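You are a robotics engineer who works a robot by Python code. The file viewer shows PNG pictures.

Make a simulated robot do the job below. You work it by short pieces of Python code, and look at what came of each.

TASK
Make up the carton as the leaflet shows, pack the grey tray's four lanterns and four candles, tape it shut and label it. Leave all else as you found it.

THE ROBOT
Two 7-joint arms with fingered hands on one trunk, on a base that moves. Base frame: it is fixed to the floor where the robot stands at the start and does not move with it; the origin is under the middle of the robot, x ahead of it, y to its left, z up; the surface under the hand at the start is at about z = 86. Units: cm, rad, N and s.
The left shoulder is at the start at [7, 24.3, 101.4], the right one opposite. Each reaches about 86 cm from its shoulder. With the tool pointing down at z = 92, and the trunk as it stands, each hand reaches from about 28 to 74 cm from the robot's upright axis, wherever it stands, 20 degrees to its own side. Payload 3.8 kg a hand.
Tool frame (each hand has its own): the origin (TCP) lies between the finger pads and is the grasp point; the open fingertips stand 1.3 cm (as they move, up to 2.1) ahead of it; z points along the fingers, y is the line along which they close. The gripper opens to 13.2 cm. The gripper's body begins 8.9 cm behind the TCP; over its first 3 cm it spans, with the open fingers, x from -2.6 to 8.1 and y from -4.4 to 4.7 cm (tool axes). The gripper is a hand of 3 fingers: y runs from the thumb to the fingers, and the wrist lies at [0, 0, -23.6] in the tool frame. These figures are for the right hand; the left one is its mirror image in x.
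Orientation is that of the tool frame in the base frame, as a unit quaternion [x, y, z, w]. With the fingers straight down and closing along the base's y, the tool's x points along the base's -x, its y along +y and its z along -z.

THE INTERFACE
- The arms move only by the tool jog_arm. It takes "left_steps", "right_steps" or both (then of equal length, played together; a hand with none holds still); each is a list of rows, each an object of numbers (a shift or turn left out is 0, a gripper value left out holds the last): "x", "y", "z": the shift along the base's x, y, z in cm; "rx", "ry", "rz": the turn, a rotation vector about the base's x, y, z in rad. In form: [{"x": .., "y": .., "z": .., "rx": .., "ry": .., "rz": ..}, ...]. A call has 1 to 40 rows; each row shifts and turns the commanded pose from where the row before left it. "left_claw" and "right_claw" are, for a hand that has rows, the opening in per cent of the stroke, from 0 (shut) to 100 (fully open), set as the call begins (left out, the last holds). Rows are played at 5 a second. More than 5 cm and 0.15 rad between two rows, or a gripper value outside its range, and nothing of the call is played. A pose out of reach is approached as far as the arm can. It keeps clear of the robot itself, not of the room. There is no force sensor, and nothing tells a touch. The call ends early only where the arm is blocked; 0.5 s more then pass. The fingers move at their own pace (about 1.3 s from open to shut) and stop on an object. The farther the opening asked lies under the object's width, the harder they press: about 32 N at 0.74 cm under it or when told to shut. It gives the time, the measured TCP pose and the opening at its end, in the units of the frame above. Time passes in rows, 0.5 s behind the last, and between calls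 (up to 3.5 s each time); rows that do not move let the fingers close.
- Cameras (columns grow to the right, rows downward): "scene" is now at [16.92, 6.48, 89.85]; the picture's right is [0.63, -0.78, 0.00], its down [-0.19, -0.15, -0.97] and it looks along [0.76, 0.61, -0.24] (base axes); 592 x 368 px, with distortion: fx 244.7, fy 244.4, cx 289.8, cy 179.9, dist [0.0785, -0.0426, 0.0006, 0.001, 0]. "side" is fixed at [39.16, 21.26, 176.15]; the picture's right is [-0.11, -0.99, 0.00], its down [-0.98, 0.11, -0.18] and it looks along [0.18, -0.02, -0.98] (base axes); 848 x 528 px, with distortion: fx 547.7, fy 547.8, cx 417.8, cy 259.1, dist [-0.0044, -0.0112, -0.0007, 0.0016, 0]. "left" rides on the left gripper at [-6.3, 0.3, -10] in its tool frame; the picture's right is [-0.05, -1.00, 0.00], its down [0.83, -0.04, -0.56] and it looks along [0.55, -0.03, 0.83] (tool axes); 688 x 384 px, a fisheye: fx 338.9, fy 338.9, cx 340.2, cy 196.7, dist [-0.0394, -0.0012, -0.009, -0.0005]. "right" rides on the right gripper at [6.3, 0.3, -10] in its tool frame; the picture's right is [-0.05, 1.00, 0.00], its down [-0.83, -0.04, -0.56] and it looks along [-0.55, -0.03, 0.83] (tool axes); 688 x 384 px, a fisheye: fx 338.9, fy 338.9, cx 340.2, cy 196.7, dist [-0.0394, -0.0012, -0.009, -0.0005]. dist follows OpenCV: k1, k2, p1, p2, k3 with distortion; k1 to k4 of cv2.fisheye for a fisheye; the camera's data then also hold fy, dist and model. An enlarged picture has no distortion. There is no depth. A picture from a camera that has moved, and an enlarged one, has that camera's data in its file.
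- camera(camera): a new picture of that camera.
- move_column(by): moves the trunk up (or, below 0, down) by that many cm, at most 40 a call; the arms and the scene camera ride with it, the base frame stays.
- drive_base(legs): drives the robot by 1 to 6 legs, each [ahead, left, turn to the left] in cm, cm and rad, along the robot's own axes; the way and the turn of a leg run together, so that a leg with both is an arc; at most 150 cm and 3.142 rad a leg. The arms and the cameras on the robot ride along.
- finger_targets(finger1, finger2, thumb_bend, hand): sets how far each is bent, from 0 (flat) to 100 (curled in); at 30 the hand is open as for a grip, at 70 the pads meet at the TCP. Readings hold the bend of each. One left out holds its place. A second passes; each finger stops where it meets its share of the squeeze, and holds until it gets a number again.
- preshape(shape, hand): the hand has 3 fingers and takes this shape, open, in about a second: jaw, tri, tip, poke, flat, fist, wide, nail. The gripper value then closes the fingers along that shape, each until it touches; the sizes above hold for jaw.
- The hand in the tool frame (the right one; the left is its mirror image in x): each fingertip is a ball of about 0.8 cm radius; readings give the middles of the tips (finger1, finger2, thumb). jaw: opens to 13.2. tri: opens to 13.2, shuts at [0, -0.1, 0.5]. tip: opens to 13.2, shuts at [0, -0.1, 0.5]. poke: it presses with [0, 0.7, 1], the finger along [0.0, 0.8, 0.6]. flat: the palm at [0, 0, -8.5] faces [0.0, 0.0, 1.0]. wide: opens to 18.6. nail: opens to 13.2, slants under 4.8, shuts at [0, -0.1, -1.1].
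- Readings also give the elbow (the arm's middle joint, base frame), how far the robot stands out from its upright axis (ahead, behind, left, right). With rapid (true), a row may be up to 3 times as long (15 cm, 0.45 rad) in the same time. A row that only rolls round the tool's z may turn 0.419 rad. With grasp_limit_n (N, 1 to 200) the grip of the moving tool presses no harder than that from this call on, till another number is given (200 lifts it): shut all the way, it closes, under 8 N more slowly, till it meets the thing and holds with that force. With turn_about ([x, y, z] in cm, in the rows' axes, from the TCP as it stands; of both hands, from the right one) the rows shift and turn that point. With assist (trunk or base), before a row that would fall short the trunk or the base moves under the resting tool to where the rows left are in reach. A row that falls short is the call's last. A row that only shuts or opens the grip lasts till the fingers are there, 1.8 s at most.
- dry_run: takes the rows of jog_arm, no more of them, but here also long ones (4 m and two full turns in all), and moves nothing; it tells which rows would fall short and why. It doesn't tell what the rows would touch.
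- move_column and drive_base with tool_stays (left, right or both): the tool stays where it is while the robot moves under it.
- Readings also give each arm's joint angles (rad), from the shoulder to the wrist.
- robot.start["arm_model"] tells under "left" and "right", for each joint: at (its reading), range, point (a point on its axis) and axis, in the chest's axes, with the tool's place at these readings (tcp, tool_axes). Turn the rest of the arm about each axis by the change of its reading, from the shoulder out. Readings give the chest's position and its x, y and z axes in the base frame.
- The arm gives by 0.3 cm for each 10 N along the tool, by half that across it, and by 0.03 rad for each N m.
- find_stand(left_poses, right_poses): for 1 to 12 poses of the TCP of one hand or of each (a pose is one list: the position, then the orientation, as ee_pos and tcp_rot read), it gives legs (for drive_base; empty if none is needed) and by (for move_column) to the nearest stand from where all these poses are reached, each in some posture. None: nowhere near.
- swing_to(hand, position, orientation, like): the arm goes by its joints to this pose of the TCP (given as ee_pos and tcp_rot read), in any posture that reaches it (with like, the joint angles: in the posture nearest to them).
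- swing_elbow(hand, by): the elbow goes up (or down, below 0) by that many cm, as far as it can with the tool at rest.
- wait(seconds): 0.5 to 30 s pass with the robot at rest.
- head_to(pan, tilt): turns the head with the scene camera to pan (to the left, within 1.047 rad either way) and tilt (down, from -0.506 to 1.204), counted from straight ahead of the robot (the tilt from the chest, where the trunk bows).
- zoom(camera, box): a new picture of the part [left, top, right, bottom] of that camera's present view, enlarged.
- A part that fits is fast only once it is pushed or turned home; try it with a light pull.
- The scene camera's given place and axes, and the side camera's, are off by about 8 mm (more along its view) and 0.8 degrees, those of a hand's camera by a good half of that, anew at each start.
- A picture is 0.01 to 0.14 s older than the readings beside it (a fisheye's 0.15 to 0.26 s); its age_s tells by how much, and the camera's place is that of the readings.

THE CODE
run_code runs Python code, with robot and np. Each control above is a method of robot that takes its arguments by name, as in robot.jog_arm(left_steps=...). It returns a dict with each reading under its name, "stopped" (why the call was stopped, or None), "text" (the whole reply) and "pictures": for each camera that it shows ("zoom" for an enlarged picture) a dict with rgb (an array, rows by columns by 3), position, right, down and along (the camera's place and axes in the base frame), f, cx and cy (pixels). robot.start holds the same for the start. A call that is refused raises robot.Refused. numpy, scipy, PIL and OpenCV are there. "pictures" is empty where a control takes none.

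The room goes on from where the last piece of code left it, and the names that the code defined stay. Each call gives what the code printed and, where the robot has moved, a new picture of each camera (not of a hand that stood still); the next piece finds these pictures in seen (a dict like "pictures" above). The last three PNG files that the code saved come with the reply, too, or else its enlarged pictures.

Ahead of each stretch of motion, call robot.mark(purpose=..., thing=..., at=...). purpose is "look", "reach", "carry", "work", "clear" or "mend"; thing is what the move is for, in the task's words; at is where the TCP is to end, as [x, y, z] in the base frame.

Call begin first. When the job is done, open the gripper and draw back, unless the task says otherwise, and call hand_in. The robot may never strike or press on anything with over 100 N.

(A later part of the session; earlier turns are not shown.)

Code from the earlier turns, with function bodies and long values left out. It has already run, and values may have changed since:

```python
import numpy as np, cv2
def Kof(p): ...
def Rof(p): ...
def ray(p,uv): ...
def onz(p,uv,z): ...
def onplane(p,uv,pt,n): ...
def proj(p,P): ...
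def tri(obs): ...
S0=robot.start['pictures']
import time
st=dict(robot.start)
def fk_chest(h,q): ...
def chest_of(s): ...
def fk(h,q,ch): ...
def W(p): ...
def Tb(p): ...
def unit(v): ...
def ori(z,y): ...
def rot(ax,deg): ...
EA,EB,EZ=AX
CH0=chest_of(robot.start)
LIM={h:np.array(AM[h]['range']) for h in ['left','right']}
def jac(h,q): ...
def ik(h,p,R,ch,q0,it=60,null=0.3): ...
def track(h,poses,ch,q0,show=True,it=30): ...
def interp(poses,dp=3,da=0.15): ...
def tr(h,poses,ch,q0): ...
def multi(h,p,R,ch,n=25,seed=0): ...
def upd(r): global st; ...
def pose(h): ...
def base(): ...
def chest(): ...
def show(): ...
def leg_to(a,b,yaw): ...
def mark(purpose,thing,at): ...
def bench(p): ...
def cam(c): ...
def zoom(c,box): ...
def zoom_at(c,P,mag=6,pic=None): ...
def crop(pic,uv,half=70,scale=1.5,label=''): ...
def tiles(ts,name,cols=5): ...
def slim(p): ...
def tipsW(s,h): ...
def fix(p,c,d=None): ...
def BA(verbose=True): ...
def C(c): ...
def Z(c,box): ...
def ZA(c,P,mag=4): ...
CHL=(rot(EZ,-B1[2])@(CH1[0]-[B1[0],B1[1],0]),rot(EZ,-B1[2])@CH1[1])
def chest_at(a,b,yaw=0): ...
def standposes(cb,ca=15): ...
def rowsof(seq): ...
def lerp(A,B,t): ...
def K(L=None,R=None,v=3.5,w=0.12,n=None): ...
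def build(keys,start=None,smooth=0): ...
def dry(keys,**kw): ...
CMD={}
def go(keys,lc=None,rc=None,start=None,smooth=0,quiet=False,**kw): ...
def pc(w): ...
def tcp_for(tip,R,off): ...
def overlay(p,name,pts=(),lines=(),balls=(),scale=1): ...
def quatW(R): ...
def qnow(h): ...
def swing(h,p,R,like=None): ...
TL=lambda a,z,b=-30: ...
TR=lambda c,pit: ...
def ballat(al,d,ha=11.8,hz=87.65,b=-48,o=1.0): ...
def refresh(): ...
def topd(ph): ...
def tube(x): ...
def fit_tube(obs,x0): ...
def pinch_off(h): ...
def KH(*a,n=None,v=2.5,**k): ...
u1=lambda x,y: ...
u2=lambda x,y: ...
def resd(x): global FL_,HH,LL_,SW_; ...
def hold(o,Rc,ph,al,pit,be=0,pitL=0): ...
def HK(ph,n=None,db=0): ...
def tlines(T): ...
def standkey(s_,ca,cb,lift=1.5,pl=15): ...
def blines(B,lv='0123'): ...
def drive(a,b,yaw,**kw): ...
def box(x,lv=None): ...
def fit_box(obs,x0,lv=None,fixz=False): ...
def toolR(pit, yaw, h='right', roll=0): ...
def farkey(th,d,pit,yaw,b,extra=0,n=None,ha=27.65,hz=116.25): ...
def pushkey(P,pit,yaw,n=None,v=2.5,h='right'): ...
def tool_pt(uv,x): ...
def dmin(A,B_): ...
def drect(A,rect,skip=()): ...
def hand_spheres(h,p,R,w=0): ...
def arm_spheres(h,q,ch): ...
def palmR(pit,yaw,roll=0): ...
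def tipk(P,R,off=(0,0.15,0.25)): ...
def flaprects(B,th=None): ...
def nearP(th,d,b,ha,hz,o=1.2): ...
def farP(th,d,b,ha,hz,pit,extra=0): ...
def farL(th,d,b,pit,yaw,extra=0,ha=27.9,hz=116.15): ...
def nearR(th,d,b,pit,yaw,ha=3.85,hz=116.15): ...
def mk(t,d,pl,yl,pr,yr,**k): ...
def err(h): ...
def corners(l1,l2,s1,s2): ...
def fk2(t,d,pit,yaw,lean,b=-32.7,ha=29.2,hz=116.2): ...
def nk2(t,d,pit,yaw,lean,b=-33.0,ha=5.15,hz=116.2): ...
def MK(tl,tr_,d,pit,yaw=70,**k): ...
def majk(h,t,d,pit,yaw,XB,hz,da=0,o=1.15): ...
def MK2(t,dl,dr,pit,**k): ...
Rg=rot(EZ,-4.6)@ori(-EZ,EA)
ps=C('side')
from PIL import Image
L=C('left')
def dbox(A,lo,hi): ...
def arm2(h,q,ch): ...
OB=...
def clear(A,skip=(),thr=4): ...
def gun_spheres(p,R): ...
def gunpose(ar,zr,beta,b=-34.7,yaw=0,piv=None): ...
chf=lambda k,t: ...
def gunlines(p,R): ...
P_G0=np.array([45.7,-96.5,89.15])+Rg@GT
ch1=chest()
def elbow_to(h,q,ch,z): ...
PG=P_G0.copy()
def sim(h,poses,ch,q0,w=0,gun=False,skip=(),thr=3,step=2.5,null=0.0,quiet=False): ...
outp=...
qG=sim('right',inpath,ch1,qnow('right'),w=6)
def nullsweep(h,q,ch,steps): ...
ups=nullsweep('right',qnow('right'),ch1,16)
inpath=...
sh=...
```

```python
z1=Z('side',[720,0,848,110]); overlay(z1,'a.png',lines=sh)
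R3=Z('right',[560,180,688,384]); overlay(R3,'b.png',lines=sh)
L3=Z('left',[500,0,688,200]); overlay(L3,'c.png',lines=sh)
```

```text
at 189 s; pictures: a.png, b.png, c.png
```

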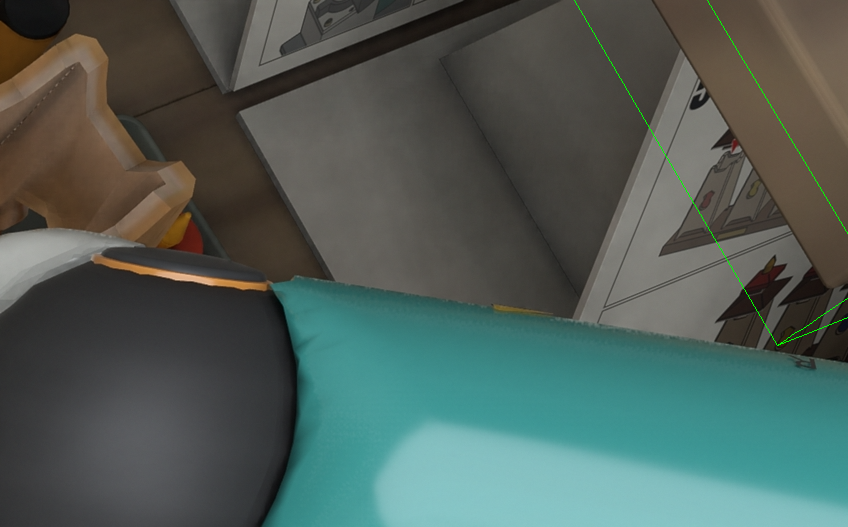

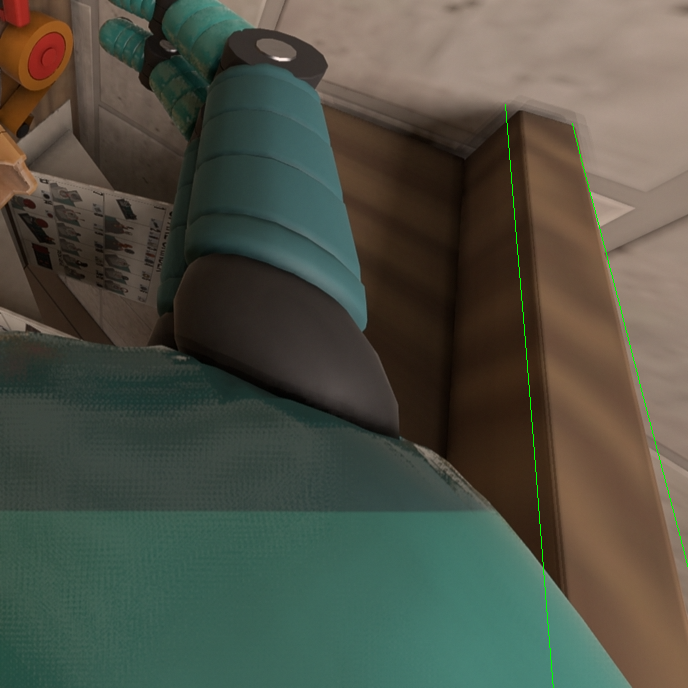

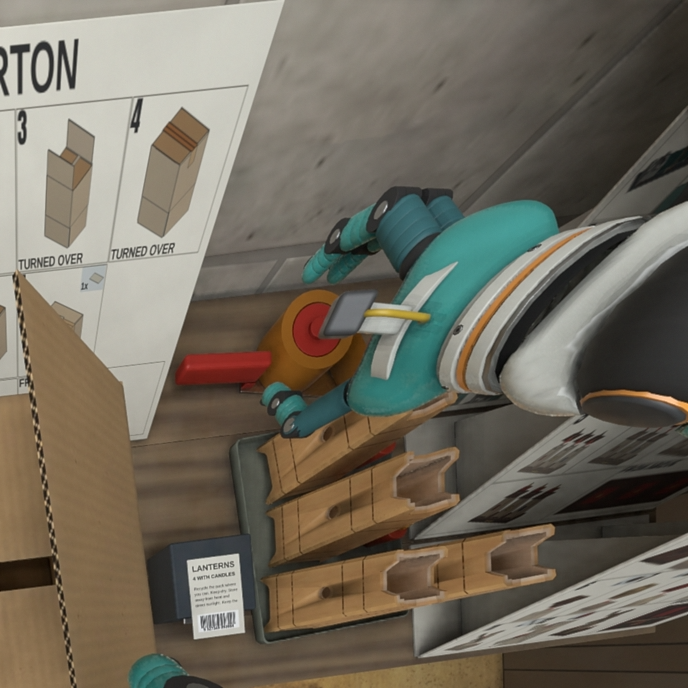

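```python
OB['shelf']=((17.8,-160,128.1),(65,-80,130.6))
def score(h,poses,ch,q0,w=0,gun=False,skip=(),step=4):
    q=np.array(q0); worst=(9,); mm=9
    for p,R in interp(poses,dp=step,da=0.2)[1:]:
        q,e,m=ik(h,p,R,ch,q,it=5,null=0); mm=min(mm,m)
        c=clear(hand_spheres(h,p,R,w)+arm2(h,q,ch)+(gun_spheres(p,R) if gun else []),skip,9)
        if c and c[0][1]-e<worst[0]: worst=(c[0][1]-e,c[0][0],c[0][2])
    return worst,mm,q
dn=nullsweep('right',qnow('right'),ch1,-16)
for q in dn[1::2]: print(np.round(q,2),fk('right',q,ch1)[2][3])
def mkin(x): return [pose('right'),(x[0:3],rot(EA,x[4])@rot(EB,x[3])@Rg),(x[5:8],rot(EA,x[9])@rot(EB,x[8])@Rg),(PG+[0,0.2,3],rot(EA,-2)@Rg),(PG,Rg)]
t0=time.time(); rg=np.random.default_rng(0)
for q0,nm in ((qnow('right'),'none'),(dn[11],'down')):
    x=np.array([48,-69,99,-45,-6, 51,-75,95,-20,-9.]); best=score('right',mkin(x),ch1,q0,6); t0=time.time()
    while time.time()-t0<25:
        y=x+rg.normal(size=10)*np.array([2,2,2,8,6,1,1.5,1.5,6,5])*rg.choice([0.3,1]); y[7]=max(y[7],94.5); y[2]=max(y[2],96)
        s_=score('right',mkin(y),ch1,q0,6)
        if s_[0][0]>best[0][0]: best=s_; x=y
    print(nm,np.round(x,1),best); globals()['xin_'+nm]=x
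```

```text
[ 1.35  2.45 -1.33  2.35  1.3  -0.9   1.2 ] [ -1.46 -85.13 133.31]
[ 1.5   2.44 -1.42  2.35  1.28 -0.98  1.18] [ -1.1  -86.01 131.2 ]
[ 1.65  2.43 -1.52  2.35  1.26 -1.06  1.15] [ -0.71 -86.68 129.1 ]
[ 1.81  2.43 -1.62  2.35  1.24 -1.13  1.12] [ -0.27 -87.16 126.98]
[ 1.96  2.44 -1.72  2.35  1.21 -1.21  1.09] [  0.22 -87.45 124.82]
[ 2.11  2.45 -1.81  2.35  1.18 -1.28  1.06] [  0.76 -87.56 122.58]
[ 2.26  2.48 -1.91  2.35  1.15 -1.36  1.03] [  1.38 -87.45 120.24]
[ 2.41  2.51 -1.99  2.34  1.12 -1.44  0.99] [  2.08 -87.09 117.78]
none [ 41.6 -74.5  99.1 -56.   -2.2  51.7 -72.8  94.7 -23.  -25.1] ((np.float64(-1.300000002830579), 'shelf', 'elbow'), np.float64(0.09320687223616497), array([ 1.08,  1.5 , -1.46,  0.61,  2.09, -1.31,  0.  ]))
down [ 40.6 -77.3  98.7 -47.3 -12.3  53.6 -74.1  95.9  -6.5 -25.1] ((np.float64(-0.8000004854741997), 'shelf', 'elbow'), np.float64(0.026896268528013856), array([ 1.35,  1.47, -2.1 ,  0.6 ,  2.5 , -1.22, -0.09]))
at 189 s; pictures: none, as the robot has not moved
```

```python
print(CH0,CHL)
def chest2(a,b,yaw,f):
    Rz=rot(EZ,yaw); bow=7+(30.9-7)*f; p=np.array(CHL[0])*(1-f)+np.array([5.15,-0.05,102.57])*f
    return np.array([a,b,0])+Rz@p,Rz@rot(EB,bow)
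bn=np.array(base()); chd=lambda k,t: chest2(*bn,(k+t)/4)
q=sim('right',[pose('right')]*5,chd,qnow('right'),w=6); qr1=q
ql1=sim('left',[pose('left')]*5,chd,qnow('left'),w=8)
chL=chest2(*bn,1)
q=sim('right',inpath,chL,qr1,w=6); q=sim('right',outp[:4],chL,q,w=2.4,gun=True); qo=q
sdn=C('side')
for uv in [(570,408),(610,412),(432,480),(460,460),(660,360)]: print(uv,[np.round(onz(sdn,uv,z),1) for z in (95,105,115,122)])
```

```text
(array([  5.19,  -0.07, 102.57]), array([[ 0.86,  0.  ,  0.51],
       [ 0.  ,  1.  ,  0.  ],
       [-0.51,  0.  ,  0.86]])) (array([ -1.52,   0.37, 118.23]), array([[ 0.99,  0.  ,  0.13],
       [-0.  ,  1.  , -0.  ],
       [-0.13,  0.  ,  0.99]]))
r [ 36.2 -65.5 110. ] q [ 1.49  2.57 -1.25  2.33  1.48 -0.97  1.04] err 0.0 marg 0.00 elb [ -3. -84. 129.] {}
r [ 36.2 -65.5 110. ] q [ 2.02  2.57 -1.31  2.29  1.51 -1.35  0.92] err 0.0 marg 0.00 elb [  0. -85. 118.] {}
r [ 36.2 -65.5 110. ] q [ 2.21  2.57 -1.18  2.23  1.58 -1.54  0.85] err 0.0 marg 0.00 elb [  3. -84. 113.] {}
r [ 36.2 -65.5 110. ] q [ 2.26  2.56 -0.99  2.15  1.66 -1.65  0.81] err 0.0 marg 0.00 elb [  4. -83. 109.] {'lanN': (2.5, 'elbow')}
l [  9.7 -35.  129.2] q [ 2.85  0.64 -1.45  1.6   2.26 -1.25  2.42] err 0.0 marg 0.11 elb [-20. -10. 146.] {'tent': (2.7, 'tip')}
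l [  9.7 -35.  129.2] q [ 2.97  0.63 -1.38  1.48  2.26 -1.39  2.42] err 0.0 marg 0.00 elb [-19.  -9. 142.] {'tent': (2.7, 'tip')}
l [  9.7 -35.  129.2] q [ 2.97  0.54 -1.1   1.33  2.08 -1.66  2.48] err 0.0 marg 0.00 elb [-14.  -9. 136.] {'tent': (2.7, 'tip')}
l [  9.7 -35.  129.2] q [ 2.97  0.34 -0.67  1.15  1.74 -2.01  2.52] err 0.1 marg 0.00 elb [ -8. -12. 129.] {'tent': (2.7, 'tip')}
r [ 46. -69. 103.] q [ 2.07  2.25 -1.17  1.64  1.61 -1.72  0.57] err 0.0 marg 0.04 elb [ 14. -79. 113.] {'lanN': (2.2, 'elbow')}
r [ 50.  -75.   96.5] q [ 1.96  2.02 -1.31  1.13  1.6  -1.79  0.27] err 0.0 marg 0.21 elb [ 20. -75. 112.] {}
r [ 50.5 -77.3  92.5] q [ 1.91  1.99 -1.43  0.92  1.79 -1.7   0.1 ] err 0.0 marg 0.27 elb [ 21. -74. 112.] {}
r [ 50.5 -77.5  89.5] q [ 1.87  2.   -1.53  0.93  1.91 -1.6   0.08] err 0.0 marg 0.36 elb [ 21. -75. 111.] {}
r [ 50.5 -77.2  94.5] q [ 1.95  1.97 -1.38  0.84  1.76 -1.77  0.07] err 0.0 marg 0.23 elb [ 22. -74. 112.] {}
r [ 49.8 -74.5 103. ] q [ 2.97  1.85 -2.08  0.87  1.39 -2.01  0.15] err 0.3 marg 0.00 elb [ 23. -72. 114.] {'leaf': (2.3, 'handle')}
r [ 47. -71. 111.] q [ 2.97  1.46 -2.57  0.32  1.83 -2.01 -0.12] err 3.4 marg 0.00 elb [ 25. -62. 121.] {'leaf': (2.2, 'handle')}
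(570, 408) [array([ -7.4, -48.4,  95. ]), array([ -5.5, -46.1, 105. ]), array([ -3.7, -43.9, 115. ]), array([ -2.4, -42.3, 122. ])]
(610, 412) [array([-10. , -53.5,  95. ]), array([ -7.9, -50.6, 105. ]), array([ -5.7, -47.8, 115. ]), array([ -4.2, -45.8, 122. ])]
(432, 480) [array([ -9. , -26.2,  95. ]), array([ -6.9, -26.7, 105. ]), array([ -4.9, -27.1, 115. ]), array([ -3.5, -27.5, 122. ])]
(460, 460) [array([ -8. , -30.9,  95. ]), array([ -6.1, -30.8, 105. ]), array([ -4.2, -30.7, 115. ]), array([ -2.8, -30.6, 122. ])]
(660, 360) [array([ -6.2, -63.5,  95. ]), array([ -4.5, -59.4, 105. ]), array([ -2.8, -55.3, 115. ]), array([ -1.6, -52.5, 122. ])]
at 189 s; pictures: none, as the robot has not moved
```

```python
def stroke(zt,af,an,bb=-34.7):
    return [gunpose(af+1.25,zt-5.5,90,bb),gunpose(af+1.25,zt,90,bb),gunpose(af,zt+1.25,90,bb),gunpose(af-13,zt+1.25,90,bb),gunpose(an+5,zt+1.25,70,bb),gunpose(an,zt+1.25,50,bb),gunpose(an-1.25,zt,32,bb),gunpose(an-1.25,zt-6,30,bb),gunpose(an-1.25,zt-6,50,bb)]
STK=stroke(116.9,29,4.85)
def sols(h,p,R,ch,n=10,seed=0):
    rg=np.random.default_rng(seed); S=[]
    for k in range(n):
        q,e,m=ik(h,p,R,ch,rg.uniform(*LIM[h].T),it=40)
        if e<0.3 and all(np.abs(q-x).max()>0.6 for x in S): S.append(q)
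    return S
def trk(h,poses,ch,q,null=0):
    me=0;mm=9
    for p,R in interp(poses,dp=4,da=0.2):
        q,e,m=ik(h,p,R,ch,q,it=6,null=null); me=max(me,e); mm=min(mm,m)
    return me,mm,q
t0=time.time()
for f in (0.3,0.65,1.0):
  for yaw in (0,18,36):
    for sa,sb in ((-20,-60),(-23,-60),(-20,-68),(-20,-52)):
        c0=chest2(0,0,yaw,f); shp=c0[0]+c0[1]@np.array([1.5,-24.3,0]); a_,b_=sa-shp[0],sb-shp[1]; c=chest2(a_,b_,yaw,f)
        res=[]
        for q in sols('right',*STK[0],c,6):
            me,mm,qe=trk('right',STK,c,q); res.append((round(me,1),round(mm,2),np.round(q,1).tolist()))
        print(f,yaw,(sa,sb),'base %.0f %.0f'%(a_,b_),sorted(res,key=lambda r:(r[0],-r[1]))[:2])
print(time.time()-t0)
```

```text
0.3 0 (-20, -60) base -22 -36 [(np.float64(9.3), np.float64(0.0), [1.5, 0.4, 0.1, 1.3, -1.4, 1.4, -2.2])]
0.3 0 (-23, -60) base -25 -36 [(np.float64(7.9), np.float64(0.0), [1.6, 0.4, 0.1, 1.1, -1.4, 1.4, -2.3]), (np.float64(28.0), np.float64(0.0), [2.5, 0.1, 2.5, 1.1, -0.8, -2.0, -0.1])]
0.3 0 (-20, -68) base -22 -44 [(np.float64(7.7), np.float64(0.0), [1.6, 0.3, 0.0, 1.2, -1.5, 1.3, -2.2]), (np.float64(33.5), np.float64(0.0), [2.5, -0.1, 2.4, 1.3, -0.5, -2.0, -0.0])]
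0.3 0 (-20, -52) base -22 -28 [(np.float64(7.4), np.float64(0.0), [1.5, 0.6, 0.1, 1.2, -1.2, 1.5, -2.2])]
0.3 18 (-20, -60) base -29 -38 [(np.float64(7.5), np.float64(0.0), [1.4, 0.7, 0.2, 1.3, -1.3, 1.4, -2.2])]
0.3 18 (-23, -60) base -32 -38 [(np.float64(6.3), np.float64(0.0), [1.5, 0.7, 0.2, 1.1, -1.4, 1.4, -2.3])]
0.3 18 (-20, -68) base -29 -46 [(np.float64(7.8), np.float64(0.0), [1.5, 0.6, 0.1, 1.2, -1.5, 1.3, -2.2]), (np.float64(7.8), np.float64(0.0), [1.5, 0.9, -0.5, 1.2, -0.9, 1.0, -2.4])]
0.3 18 (-20, -52) base -29 -30 [(np.float64(7.0), np.float64(0.0), [1.3, 0.9, 0.2, 1.2, -1.2, 1.5, -2.2]), (np.float64(8.4), np.float64(0.0), [-0.6, 2.6, 0.5, 1.0, 1.0, 1.4, 3.0])]
0.3 36 (-20, -60) base -36 -42 [(np.float64(7.5), np.float64(0.0), [1.2, 1.0, 0.3, 1.2, -1.3, 1.4, -2.2]), (np.float64(8.7), np.float64(0.0), [-0.5, 2.5, 0.3, 1.1, 1.0, 1.2, 3.0])]
0.3 36 (-23, -60) base -39 -42 [(np.float64(6.1), np.float64(0.0), [1.3, 1.0, 0.3, 1.0, -1.3, 1.4, -2.3])]
0.3 36 (-20, -68) base -36 -50 [(np.float64(5.9), np.float64(0.0), [-0.6, 2.6, 0.5, 1.0, 1.0, 1.1, 3.0]), (np.float64(7.6), np.float64(0.0), [1.3, 0.9, 0.3, 1.2, -1.5, 1.3, -2.2])]
0.3 36 (-20, -52) base -36 -34 [(np.float64(7.0), np.float64(0.0), [1.1, 1.2, 0.4, 1.2, -1.1, 1.5, -2.3]), (np.float64(8.5), np.float64(0.0), [-0.4, 2.4, 0.0, 1.0, 1.0, 1.4, 3.0])]
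0.65 0 (-20, -60) base -24 -36 [(np.float64(6.2), np.float64(0.0), [1.8, 0.5, 0.1, 1.2, -1.3, 1.4, -2.1]), (np.float64(34.8), np.float64(0.0), [2.8, 0.2, 2.5, 1.2, -0.8, -2.0, -0.1])]
0.65 0 (-23, -60) base -27 -36 [(np.float64(5.1), np.float64(0.0), [1.9, 0.5, 0.1, 1.0, -1.4, 1.4, -2.3]), (np.float64(33.5), np.float64(0.0), [2.6, 0.1, 2.3, 1.0, -0.6, -2.0, 0.1])]
0.65 0 (-20, -68) base -24 -44 [(np.float64(5.0), np.float64(0.0), [1.8, 0.4, 0.0, 1.1, -1.5, 1.3, -2.1]), (np.float64(17.0), np.float64(0.0), [2.6, -0.1, 2.0, 1.1, -0.2, -2.0, 0.3])]
0.65 0 (-20, -52) base -24 -28 [(np.float64(3.9), np.float64(0.0), [1.7, 0.7, 0.1, 1.1, -1.2, 1.5, -2.2])]
0.65 18 (-20, -60) base -31 -38 [(np.float64(4.4), np.float64(0.0), [1.7, 0.8, 0.1, 1.1, -1.3, 1.4, -2.2])]
0.65 18 (-23, -60) base -34 -38 [(np.float64(3.4), np.float64(0.0), [1.8, 0.8, 0.1, 0.9, -1.3, 1.5, -2.3])]
0.65 18 (-20, -68) base -31 -46 [(np.float64(5.0), np.float64(0.0), [1.7, 0.7, 0.1, 1.1, -1.5, 1.3, -2.2]), (np.float64(5.0), np.float64(0.0), [1.8, 1.0, -0.6, 1.1, -0.8, 1.0, -2.3])]
0.65 18 (-20, -52) base -31 -30 [(np.float64(3.8), np.float64(0.0), [1.6, 1.0, 0.1, 1.1, -1.2, 1.5, -2.2])]
0.65 36 (-20, -60) base -38 -43 [(np.float64(4.4), np.float64(0.0), [1.5, 1.1, 0.2, 1.1, -1.3, 1.4, -2.2])]
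0.65 36 (-23, -60) base -41 -43 [(np.float64(3.4), np.float64(0.0), [1.6, 1.1, 0.2, 0.9, -1.3, 1.5, -2.3])]
0.65 36 (-20, -68) base -38 -51 [(np.float64(4.9), np.float64(0.0), [1.6, 1.0, 0.2, 1.1, -1.4, 1.3, -2.2]), (np.float64(4.9), np.float64(0.0), [1.7, 1.3, -0.5, 1.1, -0.7, 1.0, -2.4])]
0.65 36 (-20, -52) base -38 -35 [(np.float64(3.7), np.float64(0.0), [1.4, 1.3, 0.3, 1.0, -1.1, 1.5, -2.2]), (np.float64(3.7), np.float64(0.0), [-0.5, 2.2, 1.0, 0.9, 0.3, 1.3, -2.9])]
1.0 0 (-20, -60) base -26 -36 [(np.float64(2.7), np.float64(0.0), [2.1, 0.6, -0.0, 1.0, -1.3, 1.4, -2.1]), (np.float64(32.0), np.float64(0.0), [2.9, 0.2, 2.3, 1.0, -0.6, -2.0, 0.2])]
1.0 0 (-23, -60) base -29 -36 [(np.float64(1.9), np.float64(0.0), [2.2, 0.6, 0.0, 0.8, -1.3, 1.5, -2.3]), (np.float64(30.3), np.float64(0.0), [2.6, 0.2, 1.8, 0.8, -0.1, -2.0, 0.4])]
1.0 0 (-20, -68) base -26 -44 [(np.float64(1.8), np.float64(0.0), [2.2, 0.4, -0.0, 1.0, -1.4, 1.3, -2.1]), (np.float64(1.8), np.float64(0.0), [2.7, -0.0, 1.7, 1.0, 0.0, -1.9, 0.5])]
1.0 0 (-20, -52) base -26 -28 [(np.float64(0.6), np.float64(0.0), [2.1, 0.7, -0.0, 1.0, -1.2, 1.5, -2.2]), (np.float64(35.7), np.float64(0.0), [2.9, 0.4, 2.5, 1.0, -1.0, -2.0, 0.0])]
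1.0 18 (-20, -60) base -34 -39 [(np.float64(2.0), np.float64(0.0), [2.0, 0.9, 0.0, 1.0, -1.3, 1.4, -2.2])]
1.0 18 (-23, -60) base -37 -39 [(np.float64(1.5), np.float64(0.0), [2.2, 1.1, -0.6, 0.7, -0.7, 1.3, -2.4]), (np.float64(30.5), np.float64(0.0), [2.1, 0.9, -0.0, 0.7, -1.3, 1.5, -2.3])]
1.0 18 (-20, -68) base -34 -47 [(np.float64(1.8), np.float64(0.0), [2.1, 0.8, -0.0, 0.9, -1.4, 1.4, -2.2]), (np.float64(1.8), np.float64(0.0), [2.2, 1.0, -0.7, 0.9, -0.7, 1.1, -2.3])]
1.0 18 (-20, -52) base -34 -31 [(np.float64(0.4), np.float64(0.0), [2.0, 1.1, -0.0, 0.9, -1.1, 1.5, -2.2])]
1.0 36 (-20, -60) base -40 -44 [(np.float64(1.0), np.float64(0.0), [1.9, 1.2, 0.0, 0.9, -1.3, 1.4, -2.2]), (np.float64(1.3), np.float64(0.0), [-0.4, 2.4, 1.1, 0.6, 0.2, 1.2, -2.7])]
1.0 36 (-23, -60) base -43 -44 [(np.float64(1.3), np.float64(0.0), [2.1, 1.2, -0.0, 0.6, -1.4, 1.5, -2.4])]
1.0 36 (-20, -68) base -40 -52 [(np.float64(1.7), np.float64(0.0), [2.0, 1.1, 0.0, 0.9, -1.4, 1.4, -2.2]), (np.float64(1.7), np.float64(0.0), [2.1, 1.3, -0.6, 0.9, -0.8, 1.1, -2.3])]
1.0 36 (-20, -52) base -40 -36 [(np.float64(0.3), np.float64(0.0), [1.9, 1.4, 0.0, 0.8, -1.1, 1.5, -2.3]), (np.float64(1.6), np.float64(0.0), [-0.4, 2.3, 1.1, 0.6, 0.1, 1.4, -2.7])]
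19.038865089416504
at 189 s; pictures: none, as the robot has not moved
```

```python
inpath=[pose('right'),(np.array([46,-69,102.]),rot(EA,-5)@rot(EB,-22)@Rg),(np.array([50,-75.5,96]),rot(EA,-7)@rot(EB,-4)@Rg),(PG+[0,0.2,3],rot(EA,-1.5)@Rg),(PG,Rg)]
outp=[(PG,Rg),(PG+[0,0.2,4],Rg),(np.array([49.5,-75.5,102.]),rot(EA,-8)@rot(EB,-12)@Rg),(np.array([47.5,-71.5,112.]),rot(EA,-6)@rot(EB,-32)@Rg),(np.array([44,-57,119.]),rot(EA,15)@rot(EB,-25)@Rg),(np.array([40,-42,127.]),rot(EA,55)@rot(EB,-8)@Rg),gunpose(33.5,112,90)]
for f in (0.6,0.78):
    print('=== f',f); chd=lambda k,t: chest2(*bn,f*(k+t)/4); chL=chest2(*bn,f)
    qr1=sim('right',[pose('right')]*5,chd,qnow('right'),w=6,quiet=True); ql1=sim('left',[pose('left')]*5,chd,qnow('left'),w=8,quiet=True)
    q=sim('right',inpath,chL,qr1,w=6); q=sim('right',outp,chL,q,w=2.4,gun=True); q=sim('right',[outp[-1]]+STK[:4],chL,q,w=2.4,gun=True,skip=('carton','tent'))
    print('shoulder',fk('right',q,chL)[2][1])
```

```text
=== f 0.6
r [ 36.2 -65.5 110. ] q [ 2.13  2.57 -1.27  2.27  1.53 -1.44  0.89] err 0.0 marg 0.00 elb [  1. -85. 115.] {}
l [  9.7 -35.  129.2] q [ 2.97  0.6  -1.27  1.43  2.2  -1.49  2.44] err 0.0 marg 0.00 elb [-17.  -9. 140.] {'tent': (2.7, 'tip')}
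r [ 46. -69. 102.] q [ 1.99  2.22 -1.49  1.74  1.57 -1.45  0.66] err 0.0 marg 0.05 elb [ 11. -81. 119.] {}
r [ 50.  -75.5  96. ] q [ 1.89  1.94 -1.66  1.13  1.75 -1.53  0.29] err 0.0 marg 0.40 elb [ 19. -76. 118.] {}
r [ 50.5 -77.3  92.5] q [ 1.8   1.85 -1.76  0.89  1.98 -1.49  0.09] err 0.0 marg 0.51 elb [ 21. -74. 117.] {}
r [ 50.5 -77.5  89.5] q [ 1.73  1.84 -1.81  0.88  2.09 -1.4   0.05] err 0.0 marg 0.57 elb [ 21. -74. 117.] {}
r [ 50.5 -77.3  93.5] q [ 1.82  1.85 -1.75  0.85  1.99 -1.52  0.07] err 0.0 marg 0.49 elb [ 21. -74. 118.] {}
r [ 49.5 -75.5 102. ] q [ 2.    2.05 -1.55  1.28  1.6  -1.59  0.35] err 0.0 marg 0.42 elb [ 16. -78. 119.] {}
r [ 47.5 -71.5 112. ] q [ 2.12  2.22 -1.33  1.65  1.47 -1.58  0.54] err 0.0 marg 0.34 elb [ 11. -81. 118.] {'shelf': (1.3, 'fore'), 'leaf': (2.9, 'handle')}
r [ 44. -57. 119.] q [ 2.24  1.99 -1.17  1.57  1.73 -1.77  0.9 ] err 0.0 marg 0.23 elb [ 17. -77. 120.] {'shelf': (1.4, 'fore')}
r [ 40. -42. 127.] q [ 2.26  1.9  -1.19  1.45  2.33 -1.41  1.08] err 0.0 marg 0.25 elb [ 19. -75. 121.] {}
r [ 36.8 -35.1 131.3] q [ 2.97  2.03 -2.1   1.71  2.86 -0.8   0.67] err 0.2 marg 0.00 elb [ 18. -77. 118.] {'carton': (2.9, 'roller')}
r [ 33.6 -35.1 130.7] q [ 2.96  2.1  -2.05  1.84  2.78 -0.76  0.77] err 0.0 marg 0.00 elb [ 17. -78. 116.] {}
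r [ 33.6 -35.1 136.2] q [ 2.97  2.   -1.95  1.71  2.76 -0.82  0.88] err 0.0 marg 0.00 elb [ 18. -77. 119.] {}
r [ 32.3 -35.1 137.5] q [ 2.97  2.   -1.9   1.73  2.72 -0.82  0.95] err 0.0 marg 0.00 elb [ 17. -77. 119.] {}
r [ 19.3 -35.1 137.5] q [ 2.97  2.13 -1.61  2.14  2.41 -0.74  1.49] err 0.0 marg 0.00 elb [ 16. -79. 116.] {}
shoulder [ -3.89 -53.73 111.58]
=== f 0.78
r [ 36.2 -65.5 110. ] q [ 2.22  2.57 -1.16  2.22  1.59 -1.55  0.85] err 0.0 marg 0.00 elb [  3. -84. 112.] {}
l [  9.7 -35.  129.2] q [ 2.97  0.53 -1.06  1.31  2.05 -1.69  2.49] err 0.0 marg 0.00 elb [-13.  -9. 135.] {'tent': (2.7, 'tip')}
r [ 46. -69. 102.] q [ 2.07  2.26 -1.39  1.73  1.58 -1.55  0.63] err 0.0 marg 0.04 elb [ 12. -81. 115.] {}
r [ 50.  -75.5  96. ] q [ 1.97  2.   -1.55  1.14  1.69 -1.63  0.28] err 0.0 marg 0.36 elb [ 19. -76. 116.] {}
r [ 50.5 -77.3  92.5] q [ 1.91  1.92 -1.66  0.91  1.89 -1.58  0.1 ] err 0.0 marg 0.41 elb [ 21. -75. 115.] {}
r [ 50.5 -77.5  89.5] q [ 1.85  1.92 -1.73  0.92  2.   -1.49  0.07] err 0.0 marg 0.47 elb [ 21. -75. 114.] {}
r [ 50.5 -77.3  93.5] q [ 1.92  1.92 -1.65  0.87  1.9  -1.61  0.08] err 0.0 marg 0.39 elb [ 21. -74. 115.] {}
r [ 49.5 -75.5 102. ] q [ 2.06  2.08 -1.42  1.27  1.57 -1.7   0.32] err 0.0 marg 0.31 elb [ 17. -78. 116.] {}
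r [ 47.5 -71.5 112. ] q [ 2.17  2.23 -1.21  1.6   1.46 -1.69  0.49] err 0.0 marg 0.31 elb [ 13. -80. 115.] {'leaf': (2.9, 'handle'), 'shelf': (2.5, 'fore')}
r [ 44. -57. 119.] q [ 2.3   1.96 -1.02  1.5   1.69 -1.9   0.89] err 0.0 marg 0.10 elb [ 19. -75. 117.] {'shelf': (2.9, 'fore')}
r [ 40. -42. 127.] q [ 2.29  1.86 -1.01  1.38  2.26 -1.53  1.15] err 0.0 marg 0.12 elb [ 21. -73. 118.] {}
r [ 36.8 -35.1 131.3] q [ 2.7   2.01 -1.69  1.68  2.86 -0.84  0.75] err 0.0 marg 0.00 elb [ 19. -76. 115.] {'carton': (2.9, 'roller')}
r [ 33.6 -35.1 130.7] q [ 2.71  2.08 -1.65  1.82  2.8  -0.79  0.84] err 0.0 marg 0.03 elb [ 17. -78. 114.] {}
r [ 33.6 -35.1 136.2] q [ 2.74  1.98 -1.56  1.67  2.73 -0.87  0.98] err 0.0 marg 0.09 elb [ 19. -76. 116.] {}
r [ 32.3 -35.1 137.5] q [ 2.76  1.97 -1.52  1.68  2.68 -0.88  1.05] err 0.0 marg 0.18 elb [ 19. -76. 117.] {}
r [ 19.3 -35.1 137.5] q [ 2.83  2.08 -1.32  2.07  2.43 -0.79  1.55] err 0.0 marg 0.13 elb [ 17. -78. 115.] {}
shoulder [ -2.54 -52.86 108.32]
at 189 s; pictures: none, as the robot has not moved
```

```python
S1b=(-25.6,-40.6,36.1); f=0.72
chb=lambda k,t: chest2(*(bn+(np.array(S1b)-bn)*t),0)
qr1=sim('right',[pose('right')]*2,chb,qnow('right'),w=6); ql1=sim('left',[pose('left')]*2,chb,qnow('left'),w=8)
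chd=lambda k,t: chest2(*S1b,f*t); chL=chest2(*S1b,f)
pr=pose('right'); pr2=(pr[0]-[0,0,6],pr[1])
for p2 in (pr,(pr[0]-[0,0,11.3],pr[1])):
    print('=====')
    q=sim('right',[pr,p2],chd,qr1,w=6); ql2=sim('left',[pose('left')]*2,chd,ql1,w=8)
    q=sim('right',[p2]+inpath[1:],chL,q,w=6); q=sim('right',outp,chL,q,w=2.4,gun=True); q=sim('right',[outp[-1]]+STK[:4],chL,q,w=2.4,gun=True,skip=('carton','tent'))
print('shoulder',fk('right',q,chL)[2][1])
```

```text
r [ 36.2 -65.5 110. ] q [ 1.18  2.34 -1.19  2.25  1.3  -0.88  1.24] err 0.0 marg 0.12 elb [ -1. -85. 134.] {}
l [  9.7 -35.  129.2] q [ 2.67  0.61 -1.53  1.6   2.21 -1.13  2.36] err 0.0 marg 0.26 elb [-23. -12. 149.] {'tent': (2.7, 'tip')}
=====
r [ 36.2 -65.5 110. ] q [ 1.75  2.56 -1.03  2.16  1.66 -1.22  0.9 ] err 0.0 marg 0.00 elb [ -2. -84. 121.] {}
l [  9.7 -35.  129.2] q [ 2.97  0.56 -1.23  1.28  2.13 -1.58  2.36] err 0.0 marg 0.00 elb [-17. -11. 137.] {'tent': (2.7, 'tip')}
r [ 46. -69. 102.] q [ 1.58  2.16 -1.1   1.61  1.69 -1.39  0.63] err 0.0 marg 0.06 elb [ 11. -80. 120.] {'shelf': (2.9, 'fore')}
r [ 50.  -75.5  96. ] q [ 1.55  1.83 -1.13  0.95  1.67 -1.64  0.24] err 0.0 marg 0.36 elb [ 19. -75. 115.] {}
r [ 50.5 -77.3  92.5] q [ 1.51  1.72 -1.16  0.65  1.76 -1.65  0.04] err 0.0 marg 0.35 elb [ 21. -73. 113.] {}
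r [ 50.5 -77.5  89.5] q [ 1.41  1.72 -1.17  0.66  1.86 -1.58  0.03] err 0.0 marg 0.39 elb [ 21. -73. 112.] {}
r [ 50.5 -77.3  93.5] q [ 1.55  1.71 -1.15  0.59  1.75 -1.69  0.01] err 0.0 marg 0.32 elb [ 21. -72. 113.] {}
r [ 49.5 -75.5 102. ] q [ 1.61  1.95 -1.07  1.11  1.61 -1.64  0.3 ] err 0.0 marg 0.35 elb [ 16. -77. 117.] {}
r [ 47.5 -71.5 112. ] q [ 1.7   2.17 -0.96  1.5   1.57 -1.52  0.52] err 0.0 marg 0.39 elb [ 10. -81. 119.] {'leaf': (2.9, 'handle'), 'shelf': (1.1, 'fore')}
r [ 44. -57. 119.] q [ 1.87  1.85 -0.66  1.39  1.63 -1.87  0.86] err 0.0 marg 0.14 elb [ 17. -75. 118.] {'shelf': (1.5, 'fore')}
r [ 40. -42. 127.] q [ 1.86  1.69 -0.51  1.25  2.11 -1.6   1.14] err 0.0 marg 0.14 elb [ 21. -72. 117.] {}
r [ 36.8 -35.1 131.3] q [ 1.14  1.83 -0.16  1.51  2.86 -0.87  0.73] err 0.0 marg 0.00 elb [ 18. -76. 116.] {'carton': (2.9, 'roller')}
r [ 33.6 -35.1 130.7] q [ 0.65  1.77  0.42  1.63  2.71 -0.82  0.88] err 0.0 marg 0.04 elb [ 18. -77. 113.] {}
r [ 33.6 -35.1 136.2] q [ 1.39  1.8  -0.22  1.52  2.67 -0.91  0.98] err 0.0 marg 0.03 elb [ 18. -75. 116.] {}
r [ 32.3 -35.1 137.5] q [ 1.46  1.8  -0.23  1.54  2.62 -0.91  1.05] err 0.0 marg 0.24 elb [ 18. -75. 116.] {}
r [ 19.3 -35.1 137.5] q [ 1.82  2.15 -0.6   1.98  2.86 -0.64  1.12] err 0.0 marg 0.00 elb [ 10. -81. 120.] {}
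=====
r [ 36.2 -65.5  98.7] q [ 2.09  2.57 -1.56  2.36  1.27 -1.16  1.05] err 0.1 marg 0.00 elb [ -1. -86. 114.] {}
l [  9.7 -35.  129.2] q [ 2.97  0.56 -1.23  1.28  2.13 -1.58  2.36] err 0.0 marg 0.00 elb [-17. -11. 137.] {'tent': (2.7, 'tip')}
r [ 46. -69. 102.] q [ 2.04  2.13 -1.44  1.62  1.56 -1.5   0.64] err 0.0 marg 0.08 elb [ 12. -81. 117.] {}
r [ 50.  -75.5  96. ] q [ 1.93  1.84 -1.58  0.95  1.71 -1.6   0.24] err 0.0 marg 0.40 elb [ 19. -75. 116.] {}
r [ 50.5 -77.3  92.5] q [ 1.82  1.73 -1.64  0.65  1.93 -1.59  0.03] err 0.0 marg 0.42 elb [ 21. -72. 114.] {}
r [ 50.5 -77.5  89.5] q [ 1.72  1.73 -1.65  0.66  2.03 -1.51  0.  ] err 0.0 marg 0.46 elb [ 21. -73. 114.] {}
r [ 50.5 -77.3  93.5] q [ 1.83  1.72 -1.63  0.6   1.93 -1.62 -0.01] err 0.0 marg 0.38 elb [ 21. -72. 115.] {}
r [ 49.5 -75.5 102. ] q [ 2.08  1.95 -1.5   1.12  1.56 -1.65  0.31] err 0.0 marg 0.35 elb [ 16. -77. 117.] {}
r [ 47.5 -71.5 112. ] q [ 2.21  2.12 -1.31  1.52  1.42 -1.64  0.51] err 0.0 marg 0.36 elb [ 12. -81. 117.] {'leaf': (2.9, 'handle'), 'shelf': (2.2, 'fore')}
r [ 44. -57. 119.] q [ 2.34  1.88 -1.17  1.41  1.66 -1.82  0.85] err 0.0 marg 0.18 elb [ 17. -76. 119.] {'shelf': (2.3, 'fore')}
r [ 40. -42. 127.] q [ 2.31  1.78 -1.13  1.27  2.26 -1.49  1.07] err 0.0 marg 0.20 elb [ 19. -73. 120.] {}
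r [ 36.8 -35.1 131.3] q [ 2.97  1.95 -2.05  1.6   2.86 -0.82  0.69] err 1.1 marg 0.00 elb [ 16. -77. 118.] {'carton': (2.9, 'roller')}
r [ 33.6 -35.1 130.7] q [ 2.97  1.99 -2.03  1.7   2.86 -0.78  0.71] err 0.5 marg 0.00 elb [ 16. -78. 116.] {}
r [ 33.6 -35.1 136.2] q [ 2.97  1.9  -1.93  1.57  2.83 -0.85  0.81] err 0.0 marg 0.00 elb [ 16. -76. 119.] {}
r [ 32.3 -35.1 137.5] q [ 2.97  1.89 -1.88  1.58  2.79 -0.85  0.89] err 0.0 marg 0.00 elb [ 16. -76. 119.] {}
r [ 19.3 -35.1 137.5] q [ 2.97  2.04 -1.6   2.02  2.44 -0.74  1.43] err 0.0 marg 0.00 elb [ 14. -79. 116.] {}
shoulder [ -6.36 -55.08 109.52]
at 189 s; pictures: none, as the robot has not moved
```

```python
mark('reach','tape gun',PG)
r=drive(*S1b,tool_stays='both'); print(r['stopped'])
r=upd(robot.move_column(by=-11,tool_stays='left')); print(r['stopped'],r['text'][-300:]); show(); print(chest())
```

```text
base [-25.53 -40.6   36.38]
None
None  [46.82, -33.06, 118.48]
trunk travel left (down, up): [-36.9, 11.3]
robot x, y, heading: [10.31, 2.2, 0.916]
stands out: [40.4, 28.0, 29.1, 61.0]
chest position: [12.75, 5.4, 106.83]
chest axes: [[0.5417, 0.7041, -0.4592], [-0.7926, 0.6098, 0.0], [0.28, 0.3639, 0.8884]]
head pan, tilt: [0.0, 0.248]
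left [  9.73 -34.81 129.17] z [ 0.49 -0.08 -0.87] y [ 0.16  0.99 -0.  ] w 8.25 q [ 2.96  0.53 -1.12  1.28  2.04 -1.66  2.41] elb [-15.12 -10.23 135.62]
right [ 36.57 -65.06  96.13] z [ 0.62 -0.03 -0.78] y [ 0.78 -0.05  0.62] w 5.97 q [ 1.85  2.56 -1.45  2.35  1.31 -1.03  1.1 ] elb [ -0.25 -84.61 118.48]
base [-25.55 -40.61  36.38] trunk [-36.9, 11.3] t 192.9
(array([-22.32, -38.21, 106.83]), array([[ 0.72, -0.59,  0.37],
       [ 0.53,  0.81,  0.27],
       [-0.46,  0.  ,  0.89]]))
at 193 s; pictures: scene, right, side
```

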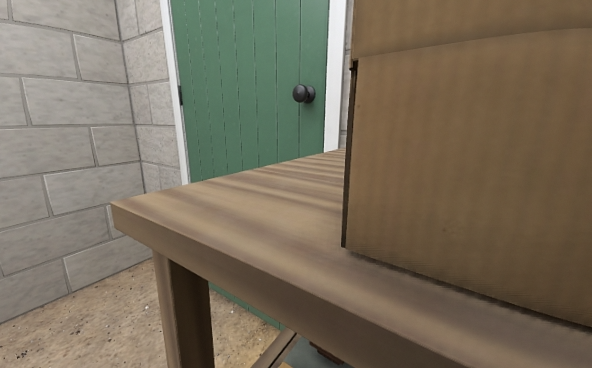

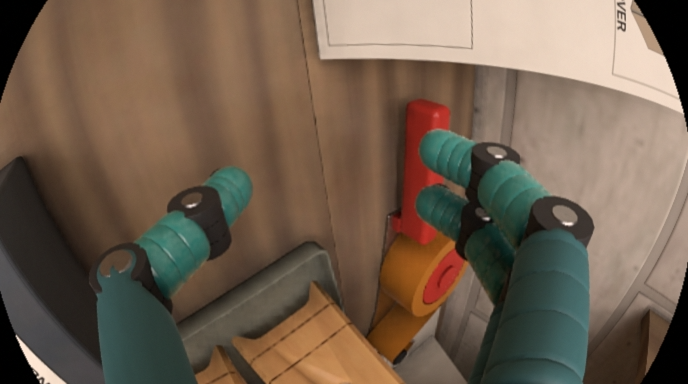

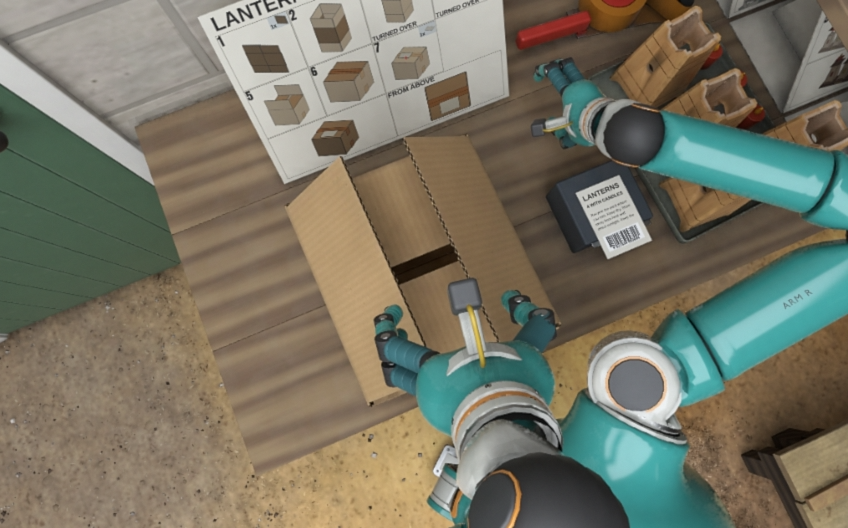

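```python
refresh(); chL=chest()
inpath=[pose('right'),(np.array([45.5,-70.5,96.5]),rot(EA,-4)@rot(EB,-20)@Rg),(np.array([50,-76.3,95.]),rot(EA,-3)@rot(EB,-3)@Rg),(PG+[0,0,3],Rg),(PG,Rg)]
q=sim('right',inpath,chL,qnow('right'),w=6,thr=4)
kk=[K(R=p,v=2.5) for p in inpath[1:4]]
r=dry(kk+[K(R=inpath[4])],smooth=1)
if 'every row is in reach' in r['text']:
    go(kk,smooth=1); show()
    R2=ZA('right',np.array([50.5,-79,89.]),1.2); overlay(R2,'a.png',lines=gunlines(P_G0,Rg))
```

```text
settled right [ 0.19 -0.01  0.15]
r [ 45.5 -70.5  96.5] q [ 1.8   2.23 -1.39  1.67  1.68 -1.29  0.62] err 0.0 marg 0.06 elb [ 10. -81. 118.] {}
r [ 50.  -76.3  95. ] q [ 1.79  1.88 -1.41  0.9   1.79 -1.6   0.17] err 0.0 marg 0.40 elb [ 19. -75. 115.] {}
r [ 50.5 -77.5  92.5] q [ 1.73  1.79 -1.45  0.67  1.9  -1.61  0.02] err 0.0 marg 0.39 elb [ 21. -73. 114.] {}
r [ 50.5 -77.5  89.5] q [ 1.65  1.79 -1.48  0.72  1.98 -1.53  0.03] err 0.0 marg 0.44 elb [ 21. -73. 113.] {}
11 rows: every row is in reach
right fingertips at the last pose, as now bent (base frame): [[96.9, -10.2, 88.9], [97.4, -12.6, 88.9], [89.6, -12.9, 89.0]]
right err [-0.39  0.18 -0.08] 0.3 deg
left [  9.76 -34.78 129.13] z [ 0.49 -0.08 -0.87] y [ 0.16  0.99 -0.  ] w 8.25 q [ 2.96  0.53 -1.12  1.28  2.04 -1.66  2.41] elb [-15.5   -9.95 135.59]
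right [ 50.15 -77.35  92.42] z [-0.01  0.   -1.  ] y [ 1.   -0.08 -0.01] w 5.97 q [ 1.68  1.8  -1.4   0.7   1.9  -1.61  0.03] elb [ 20.47 -73.46 114.03]
base [-25.54 -40.61  36.38] trunk [-36.9, 11.3] t 195.3
Traceback (most recent call last):
  File "code118", line 9, in <module>
    R2=ZA('right',np.array([50.5,-79,89.]),1.2); overlay(R2,'a.png',lines=gunlines(P_G0,Rg))
  File "code16", line 31, in ZA
    def ZA(c,P,mag=4): return fix(zoom_at(c,P,mag,C(c)),c)
                                  ~~~~~~~^^^^^^^^^^^^^^
  File "code13", line 7, in zoom_at
    return zoom(c,[x0,y0,x0+bw,y0+bh])
  File "code12", line 30, in zoom
    def zoom(c,box): return bench(robot.zoom(camera=c,box=[float(x) for x in box])['pictures']['zoom'])
                                  ~~~~~~~~~~^^^^^^^^^^^^^^^^^^^^^^^^^^^^^^^^^^^^^^
Refused: -64.0 is not a number from 0 to 384
at 195 s; pictures: scene, right, side
```

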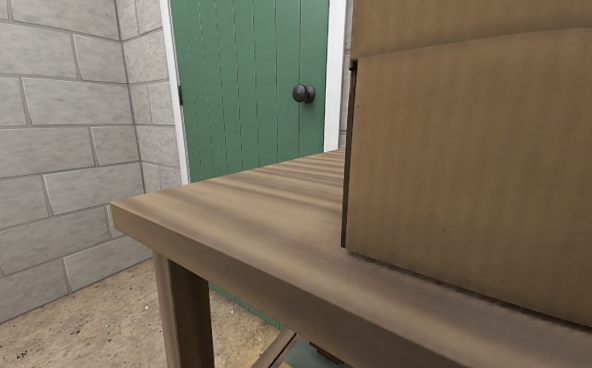

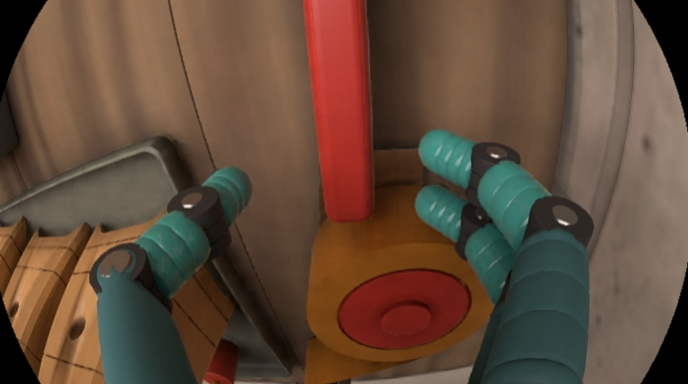

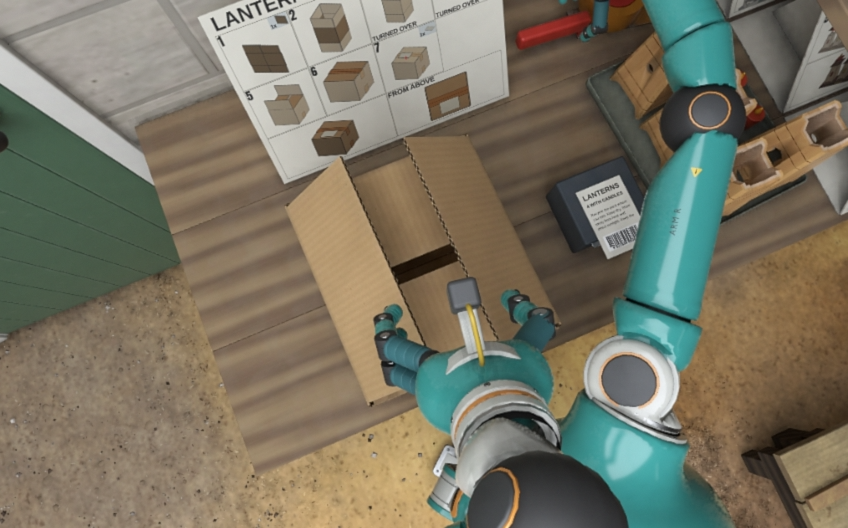

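```python
refresh()
R4=Z('right',[170,0,554,384]); overlay(R4,'a.png',lines=gunlines(P_G0,Rg),balls=tipsW(st,'right'))
Image.fromarray(R4['rgb']).save('b.png'); print(pose('right'),tipsW(st,'right'))
```

```text
settled right [ 0.18 -0.26 -0.01]
(array([ 50.33, -77.61,  92.41]), array([[ 0.08,  1.  , -0.  ],
       [ 1.  , -0.08,  0.  ],
       [ 0.  , -0.  , -1.  ]])) [[ 54.22 -76.68  91.91]
 [ 54.08 -79.09  91.92]
 [ 46.5  -77.27  92.04]]
at 195 s; pictures: a.png, b.png
```

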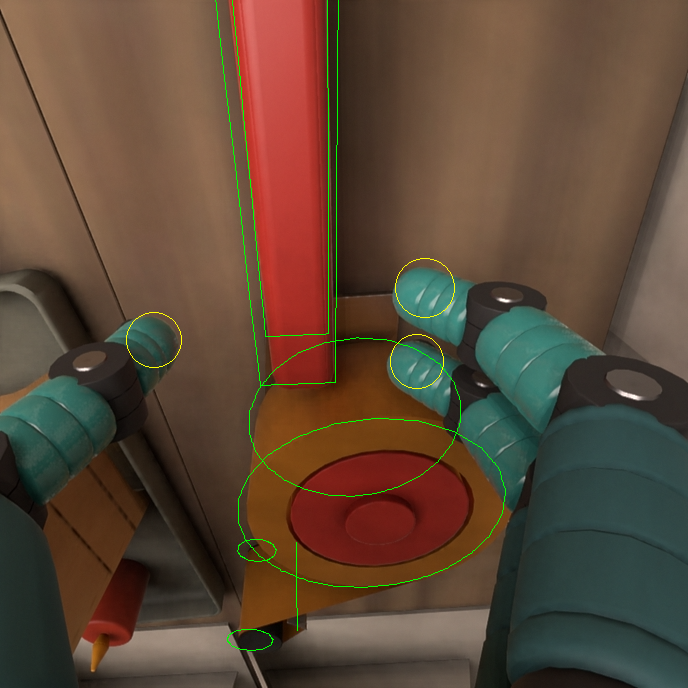

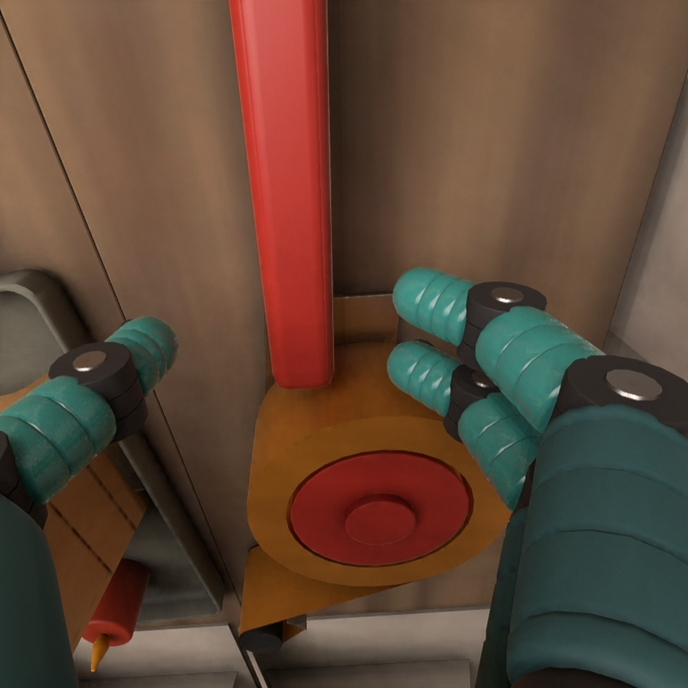

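```python
mark('reach','tape gun',PG)
go([K(R=(PG+[0.05,0,0],Rg),v=1.6)])
go([K(R=CMD['right'],n=1)],rc=0,start=CMD.copy())
refresh(); show(); print(st['right_fingertips'],st['right_bend'])
RG0=Z('right',[170,0,554,384]); overlay(RG0,'a.png',lines=gunlines(P_G0,Rg),balls=tipsW(st,'right')); PGR=pose('right')
```

```text
right err [-0.06  0.09  0.  ] 0.2 deg
right err [-0.05  0.09 -0.03] 0.2 deg
left [  9.87 -34.84 129.06] z [ 0.49 -0.08 -0.87] y [ 0.16  0.99 -0.  ] w 8.25 q [ 2.96  0.53 -1.12  1.28  2.04 -1.66  2.41] elb [-15.5   -9.95 135.59]
right [ 50.56 -77.34  89.42] z [-0. -0. -1.] y [ 1.   -0.08 -0.  ] w 1.79 q [ 1.6   1.79 -1.42  0.72  1.97 -1.53  0.04] elb [ 20.95 -73.25 113.17]
base [-25.54 -40.61  36.38] trunk [-36.9, 11.3] t 198.4
[[1.16, 1.58, 0.47], [-1.2, 1.55, 0.5], [-0.06, -1.7, 0.27]] [66.0, 65.0, 65.0]
at 198 s; pictures: scene, right, side, a.png
```

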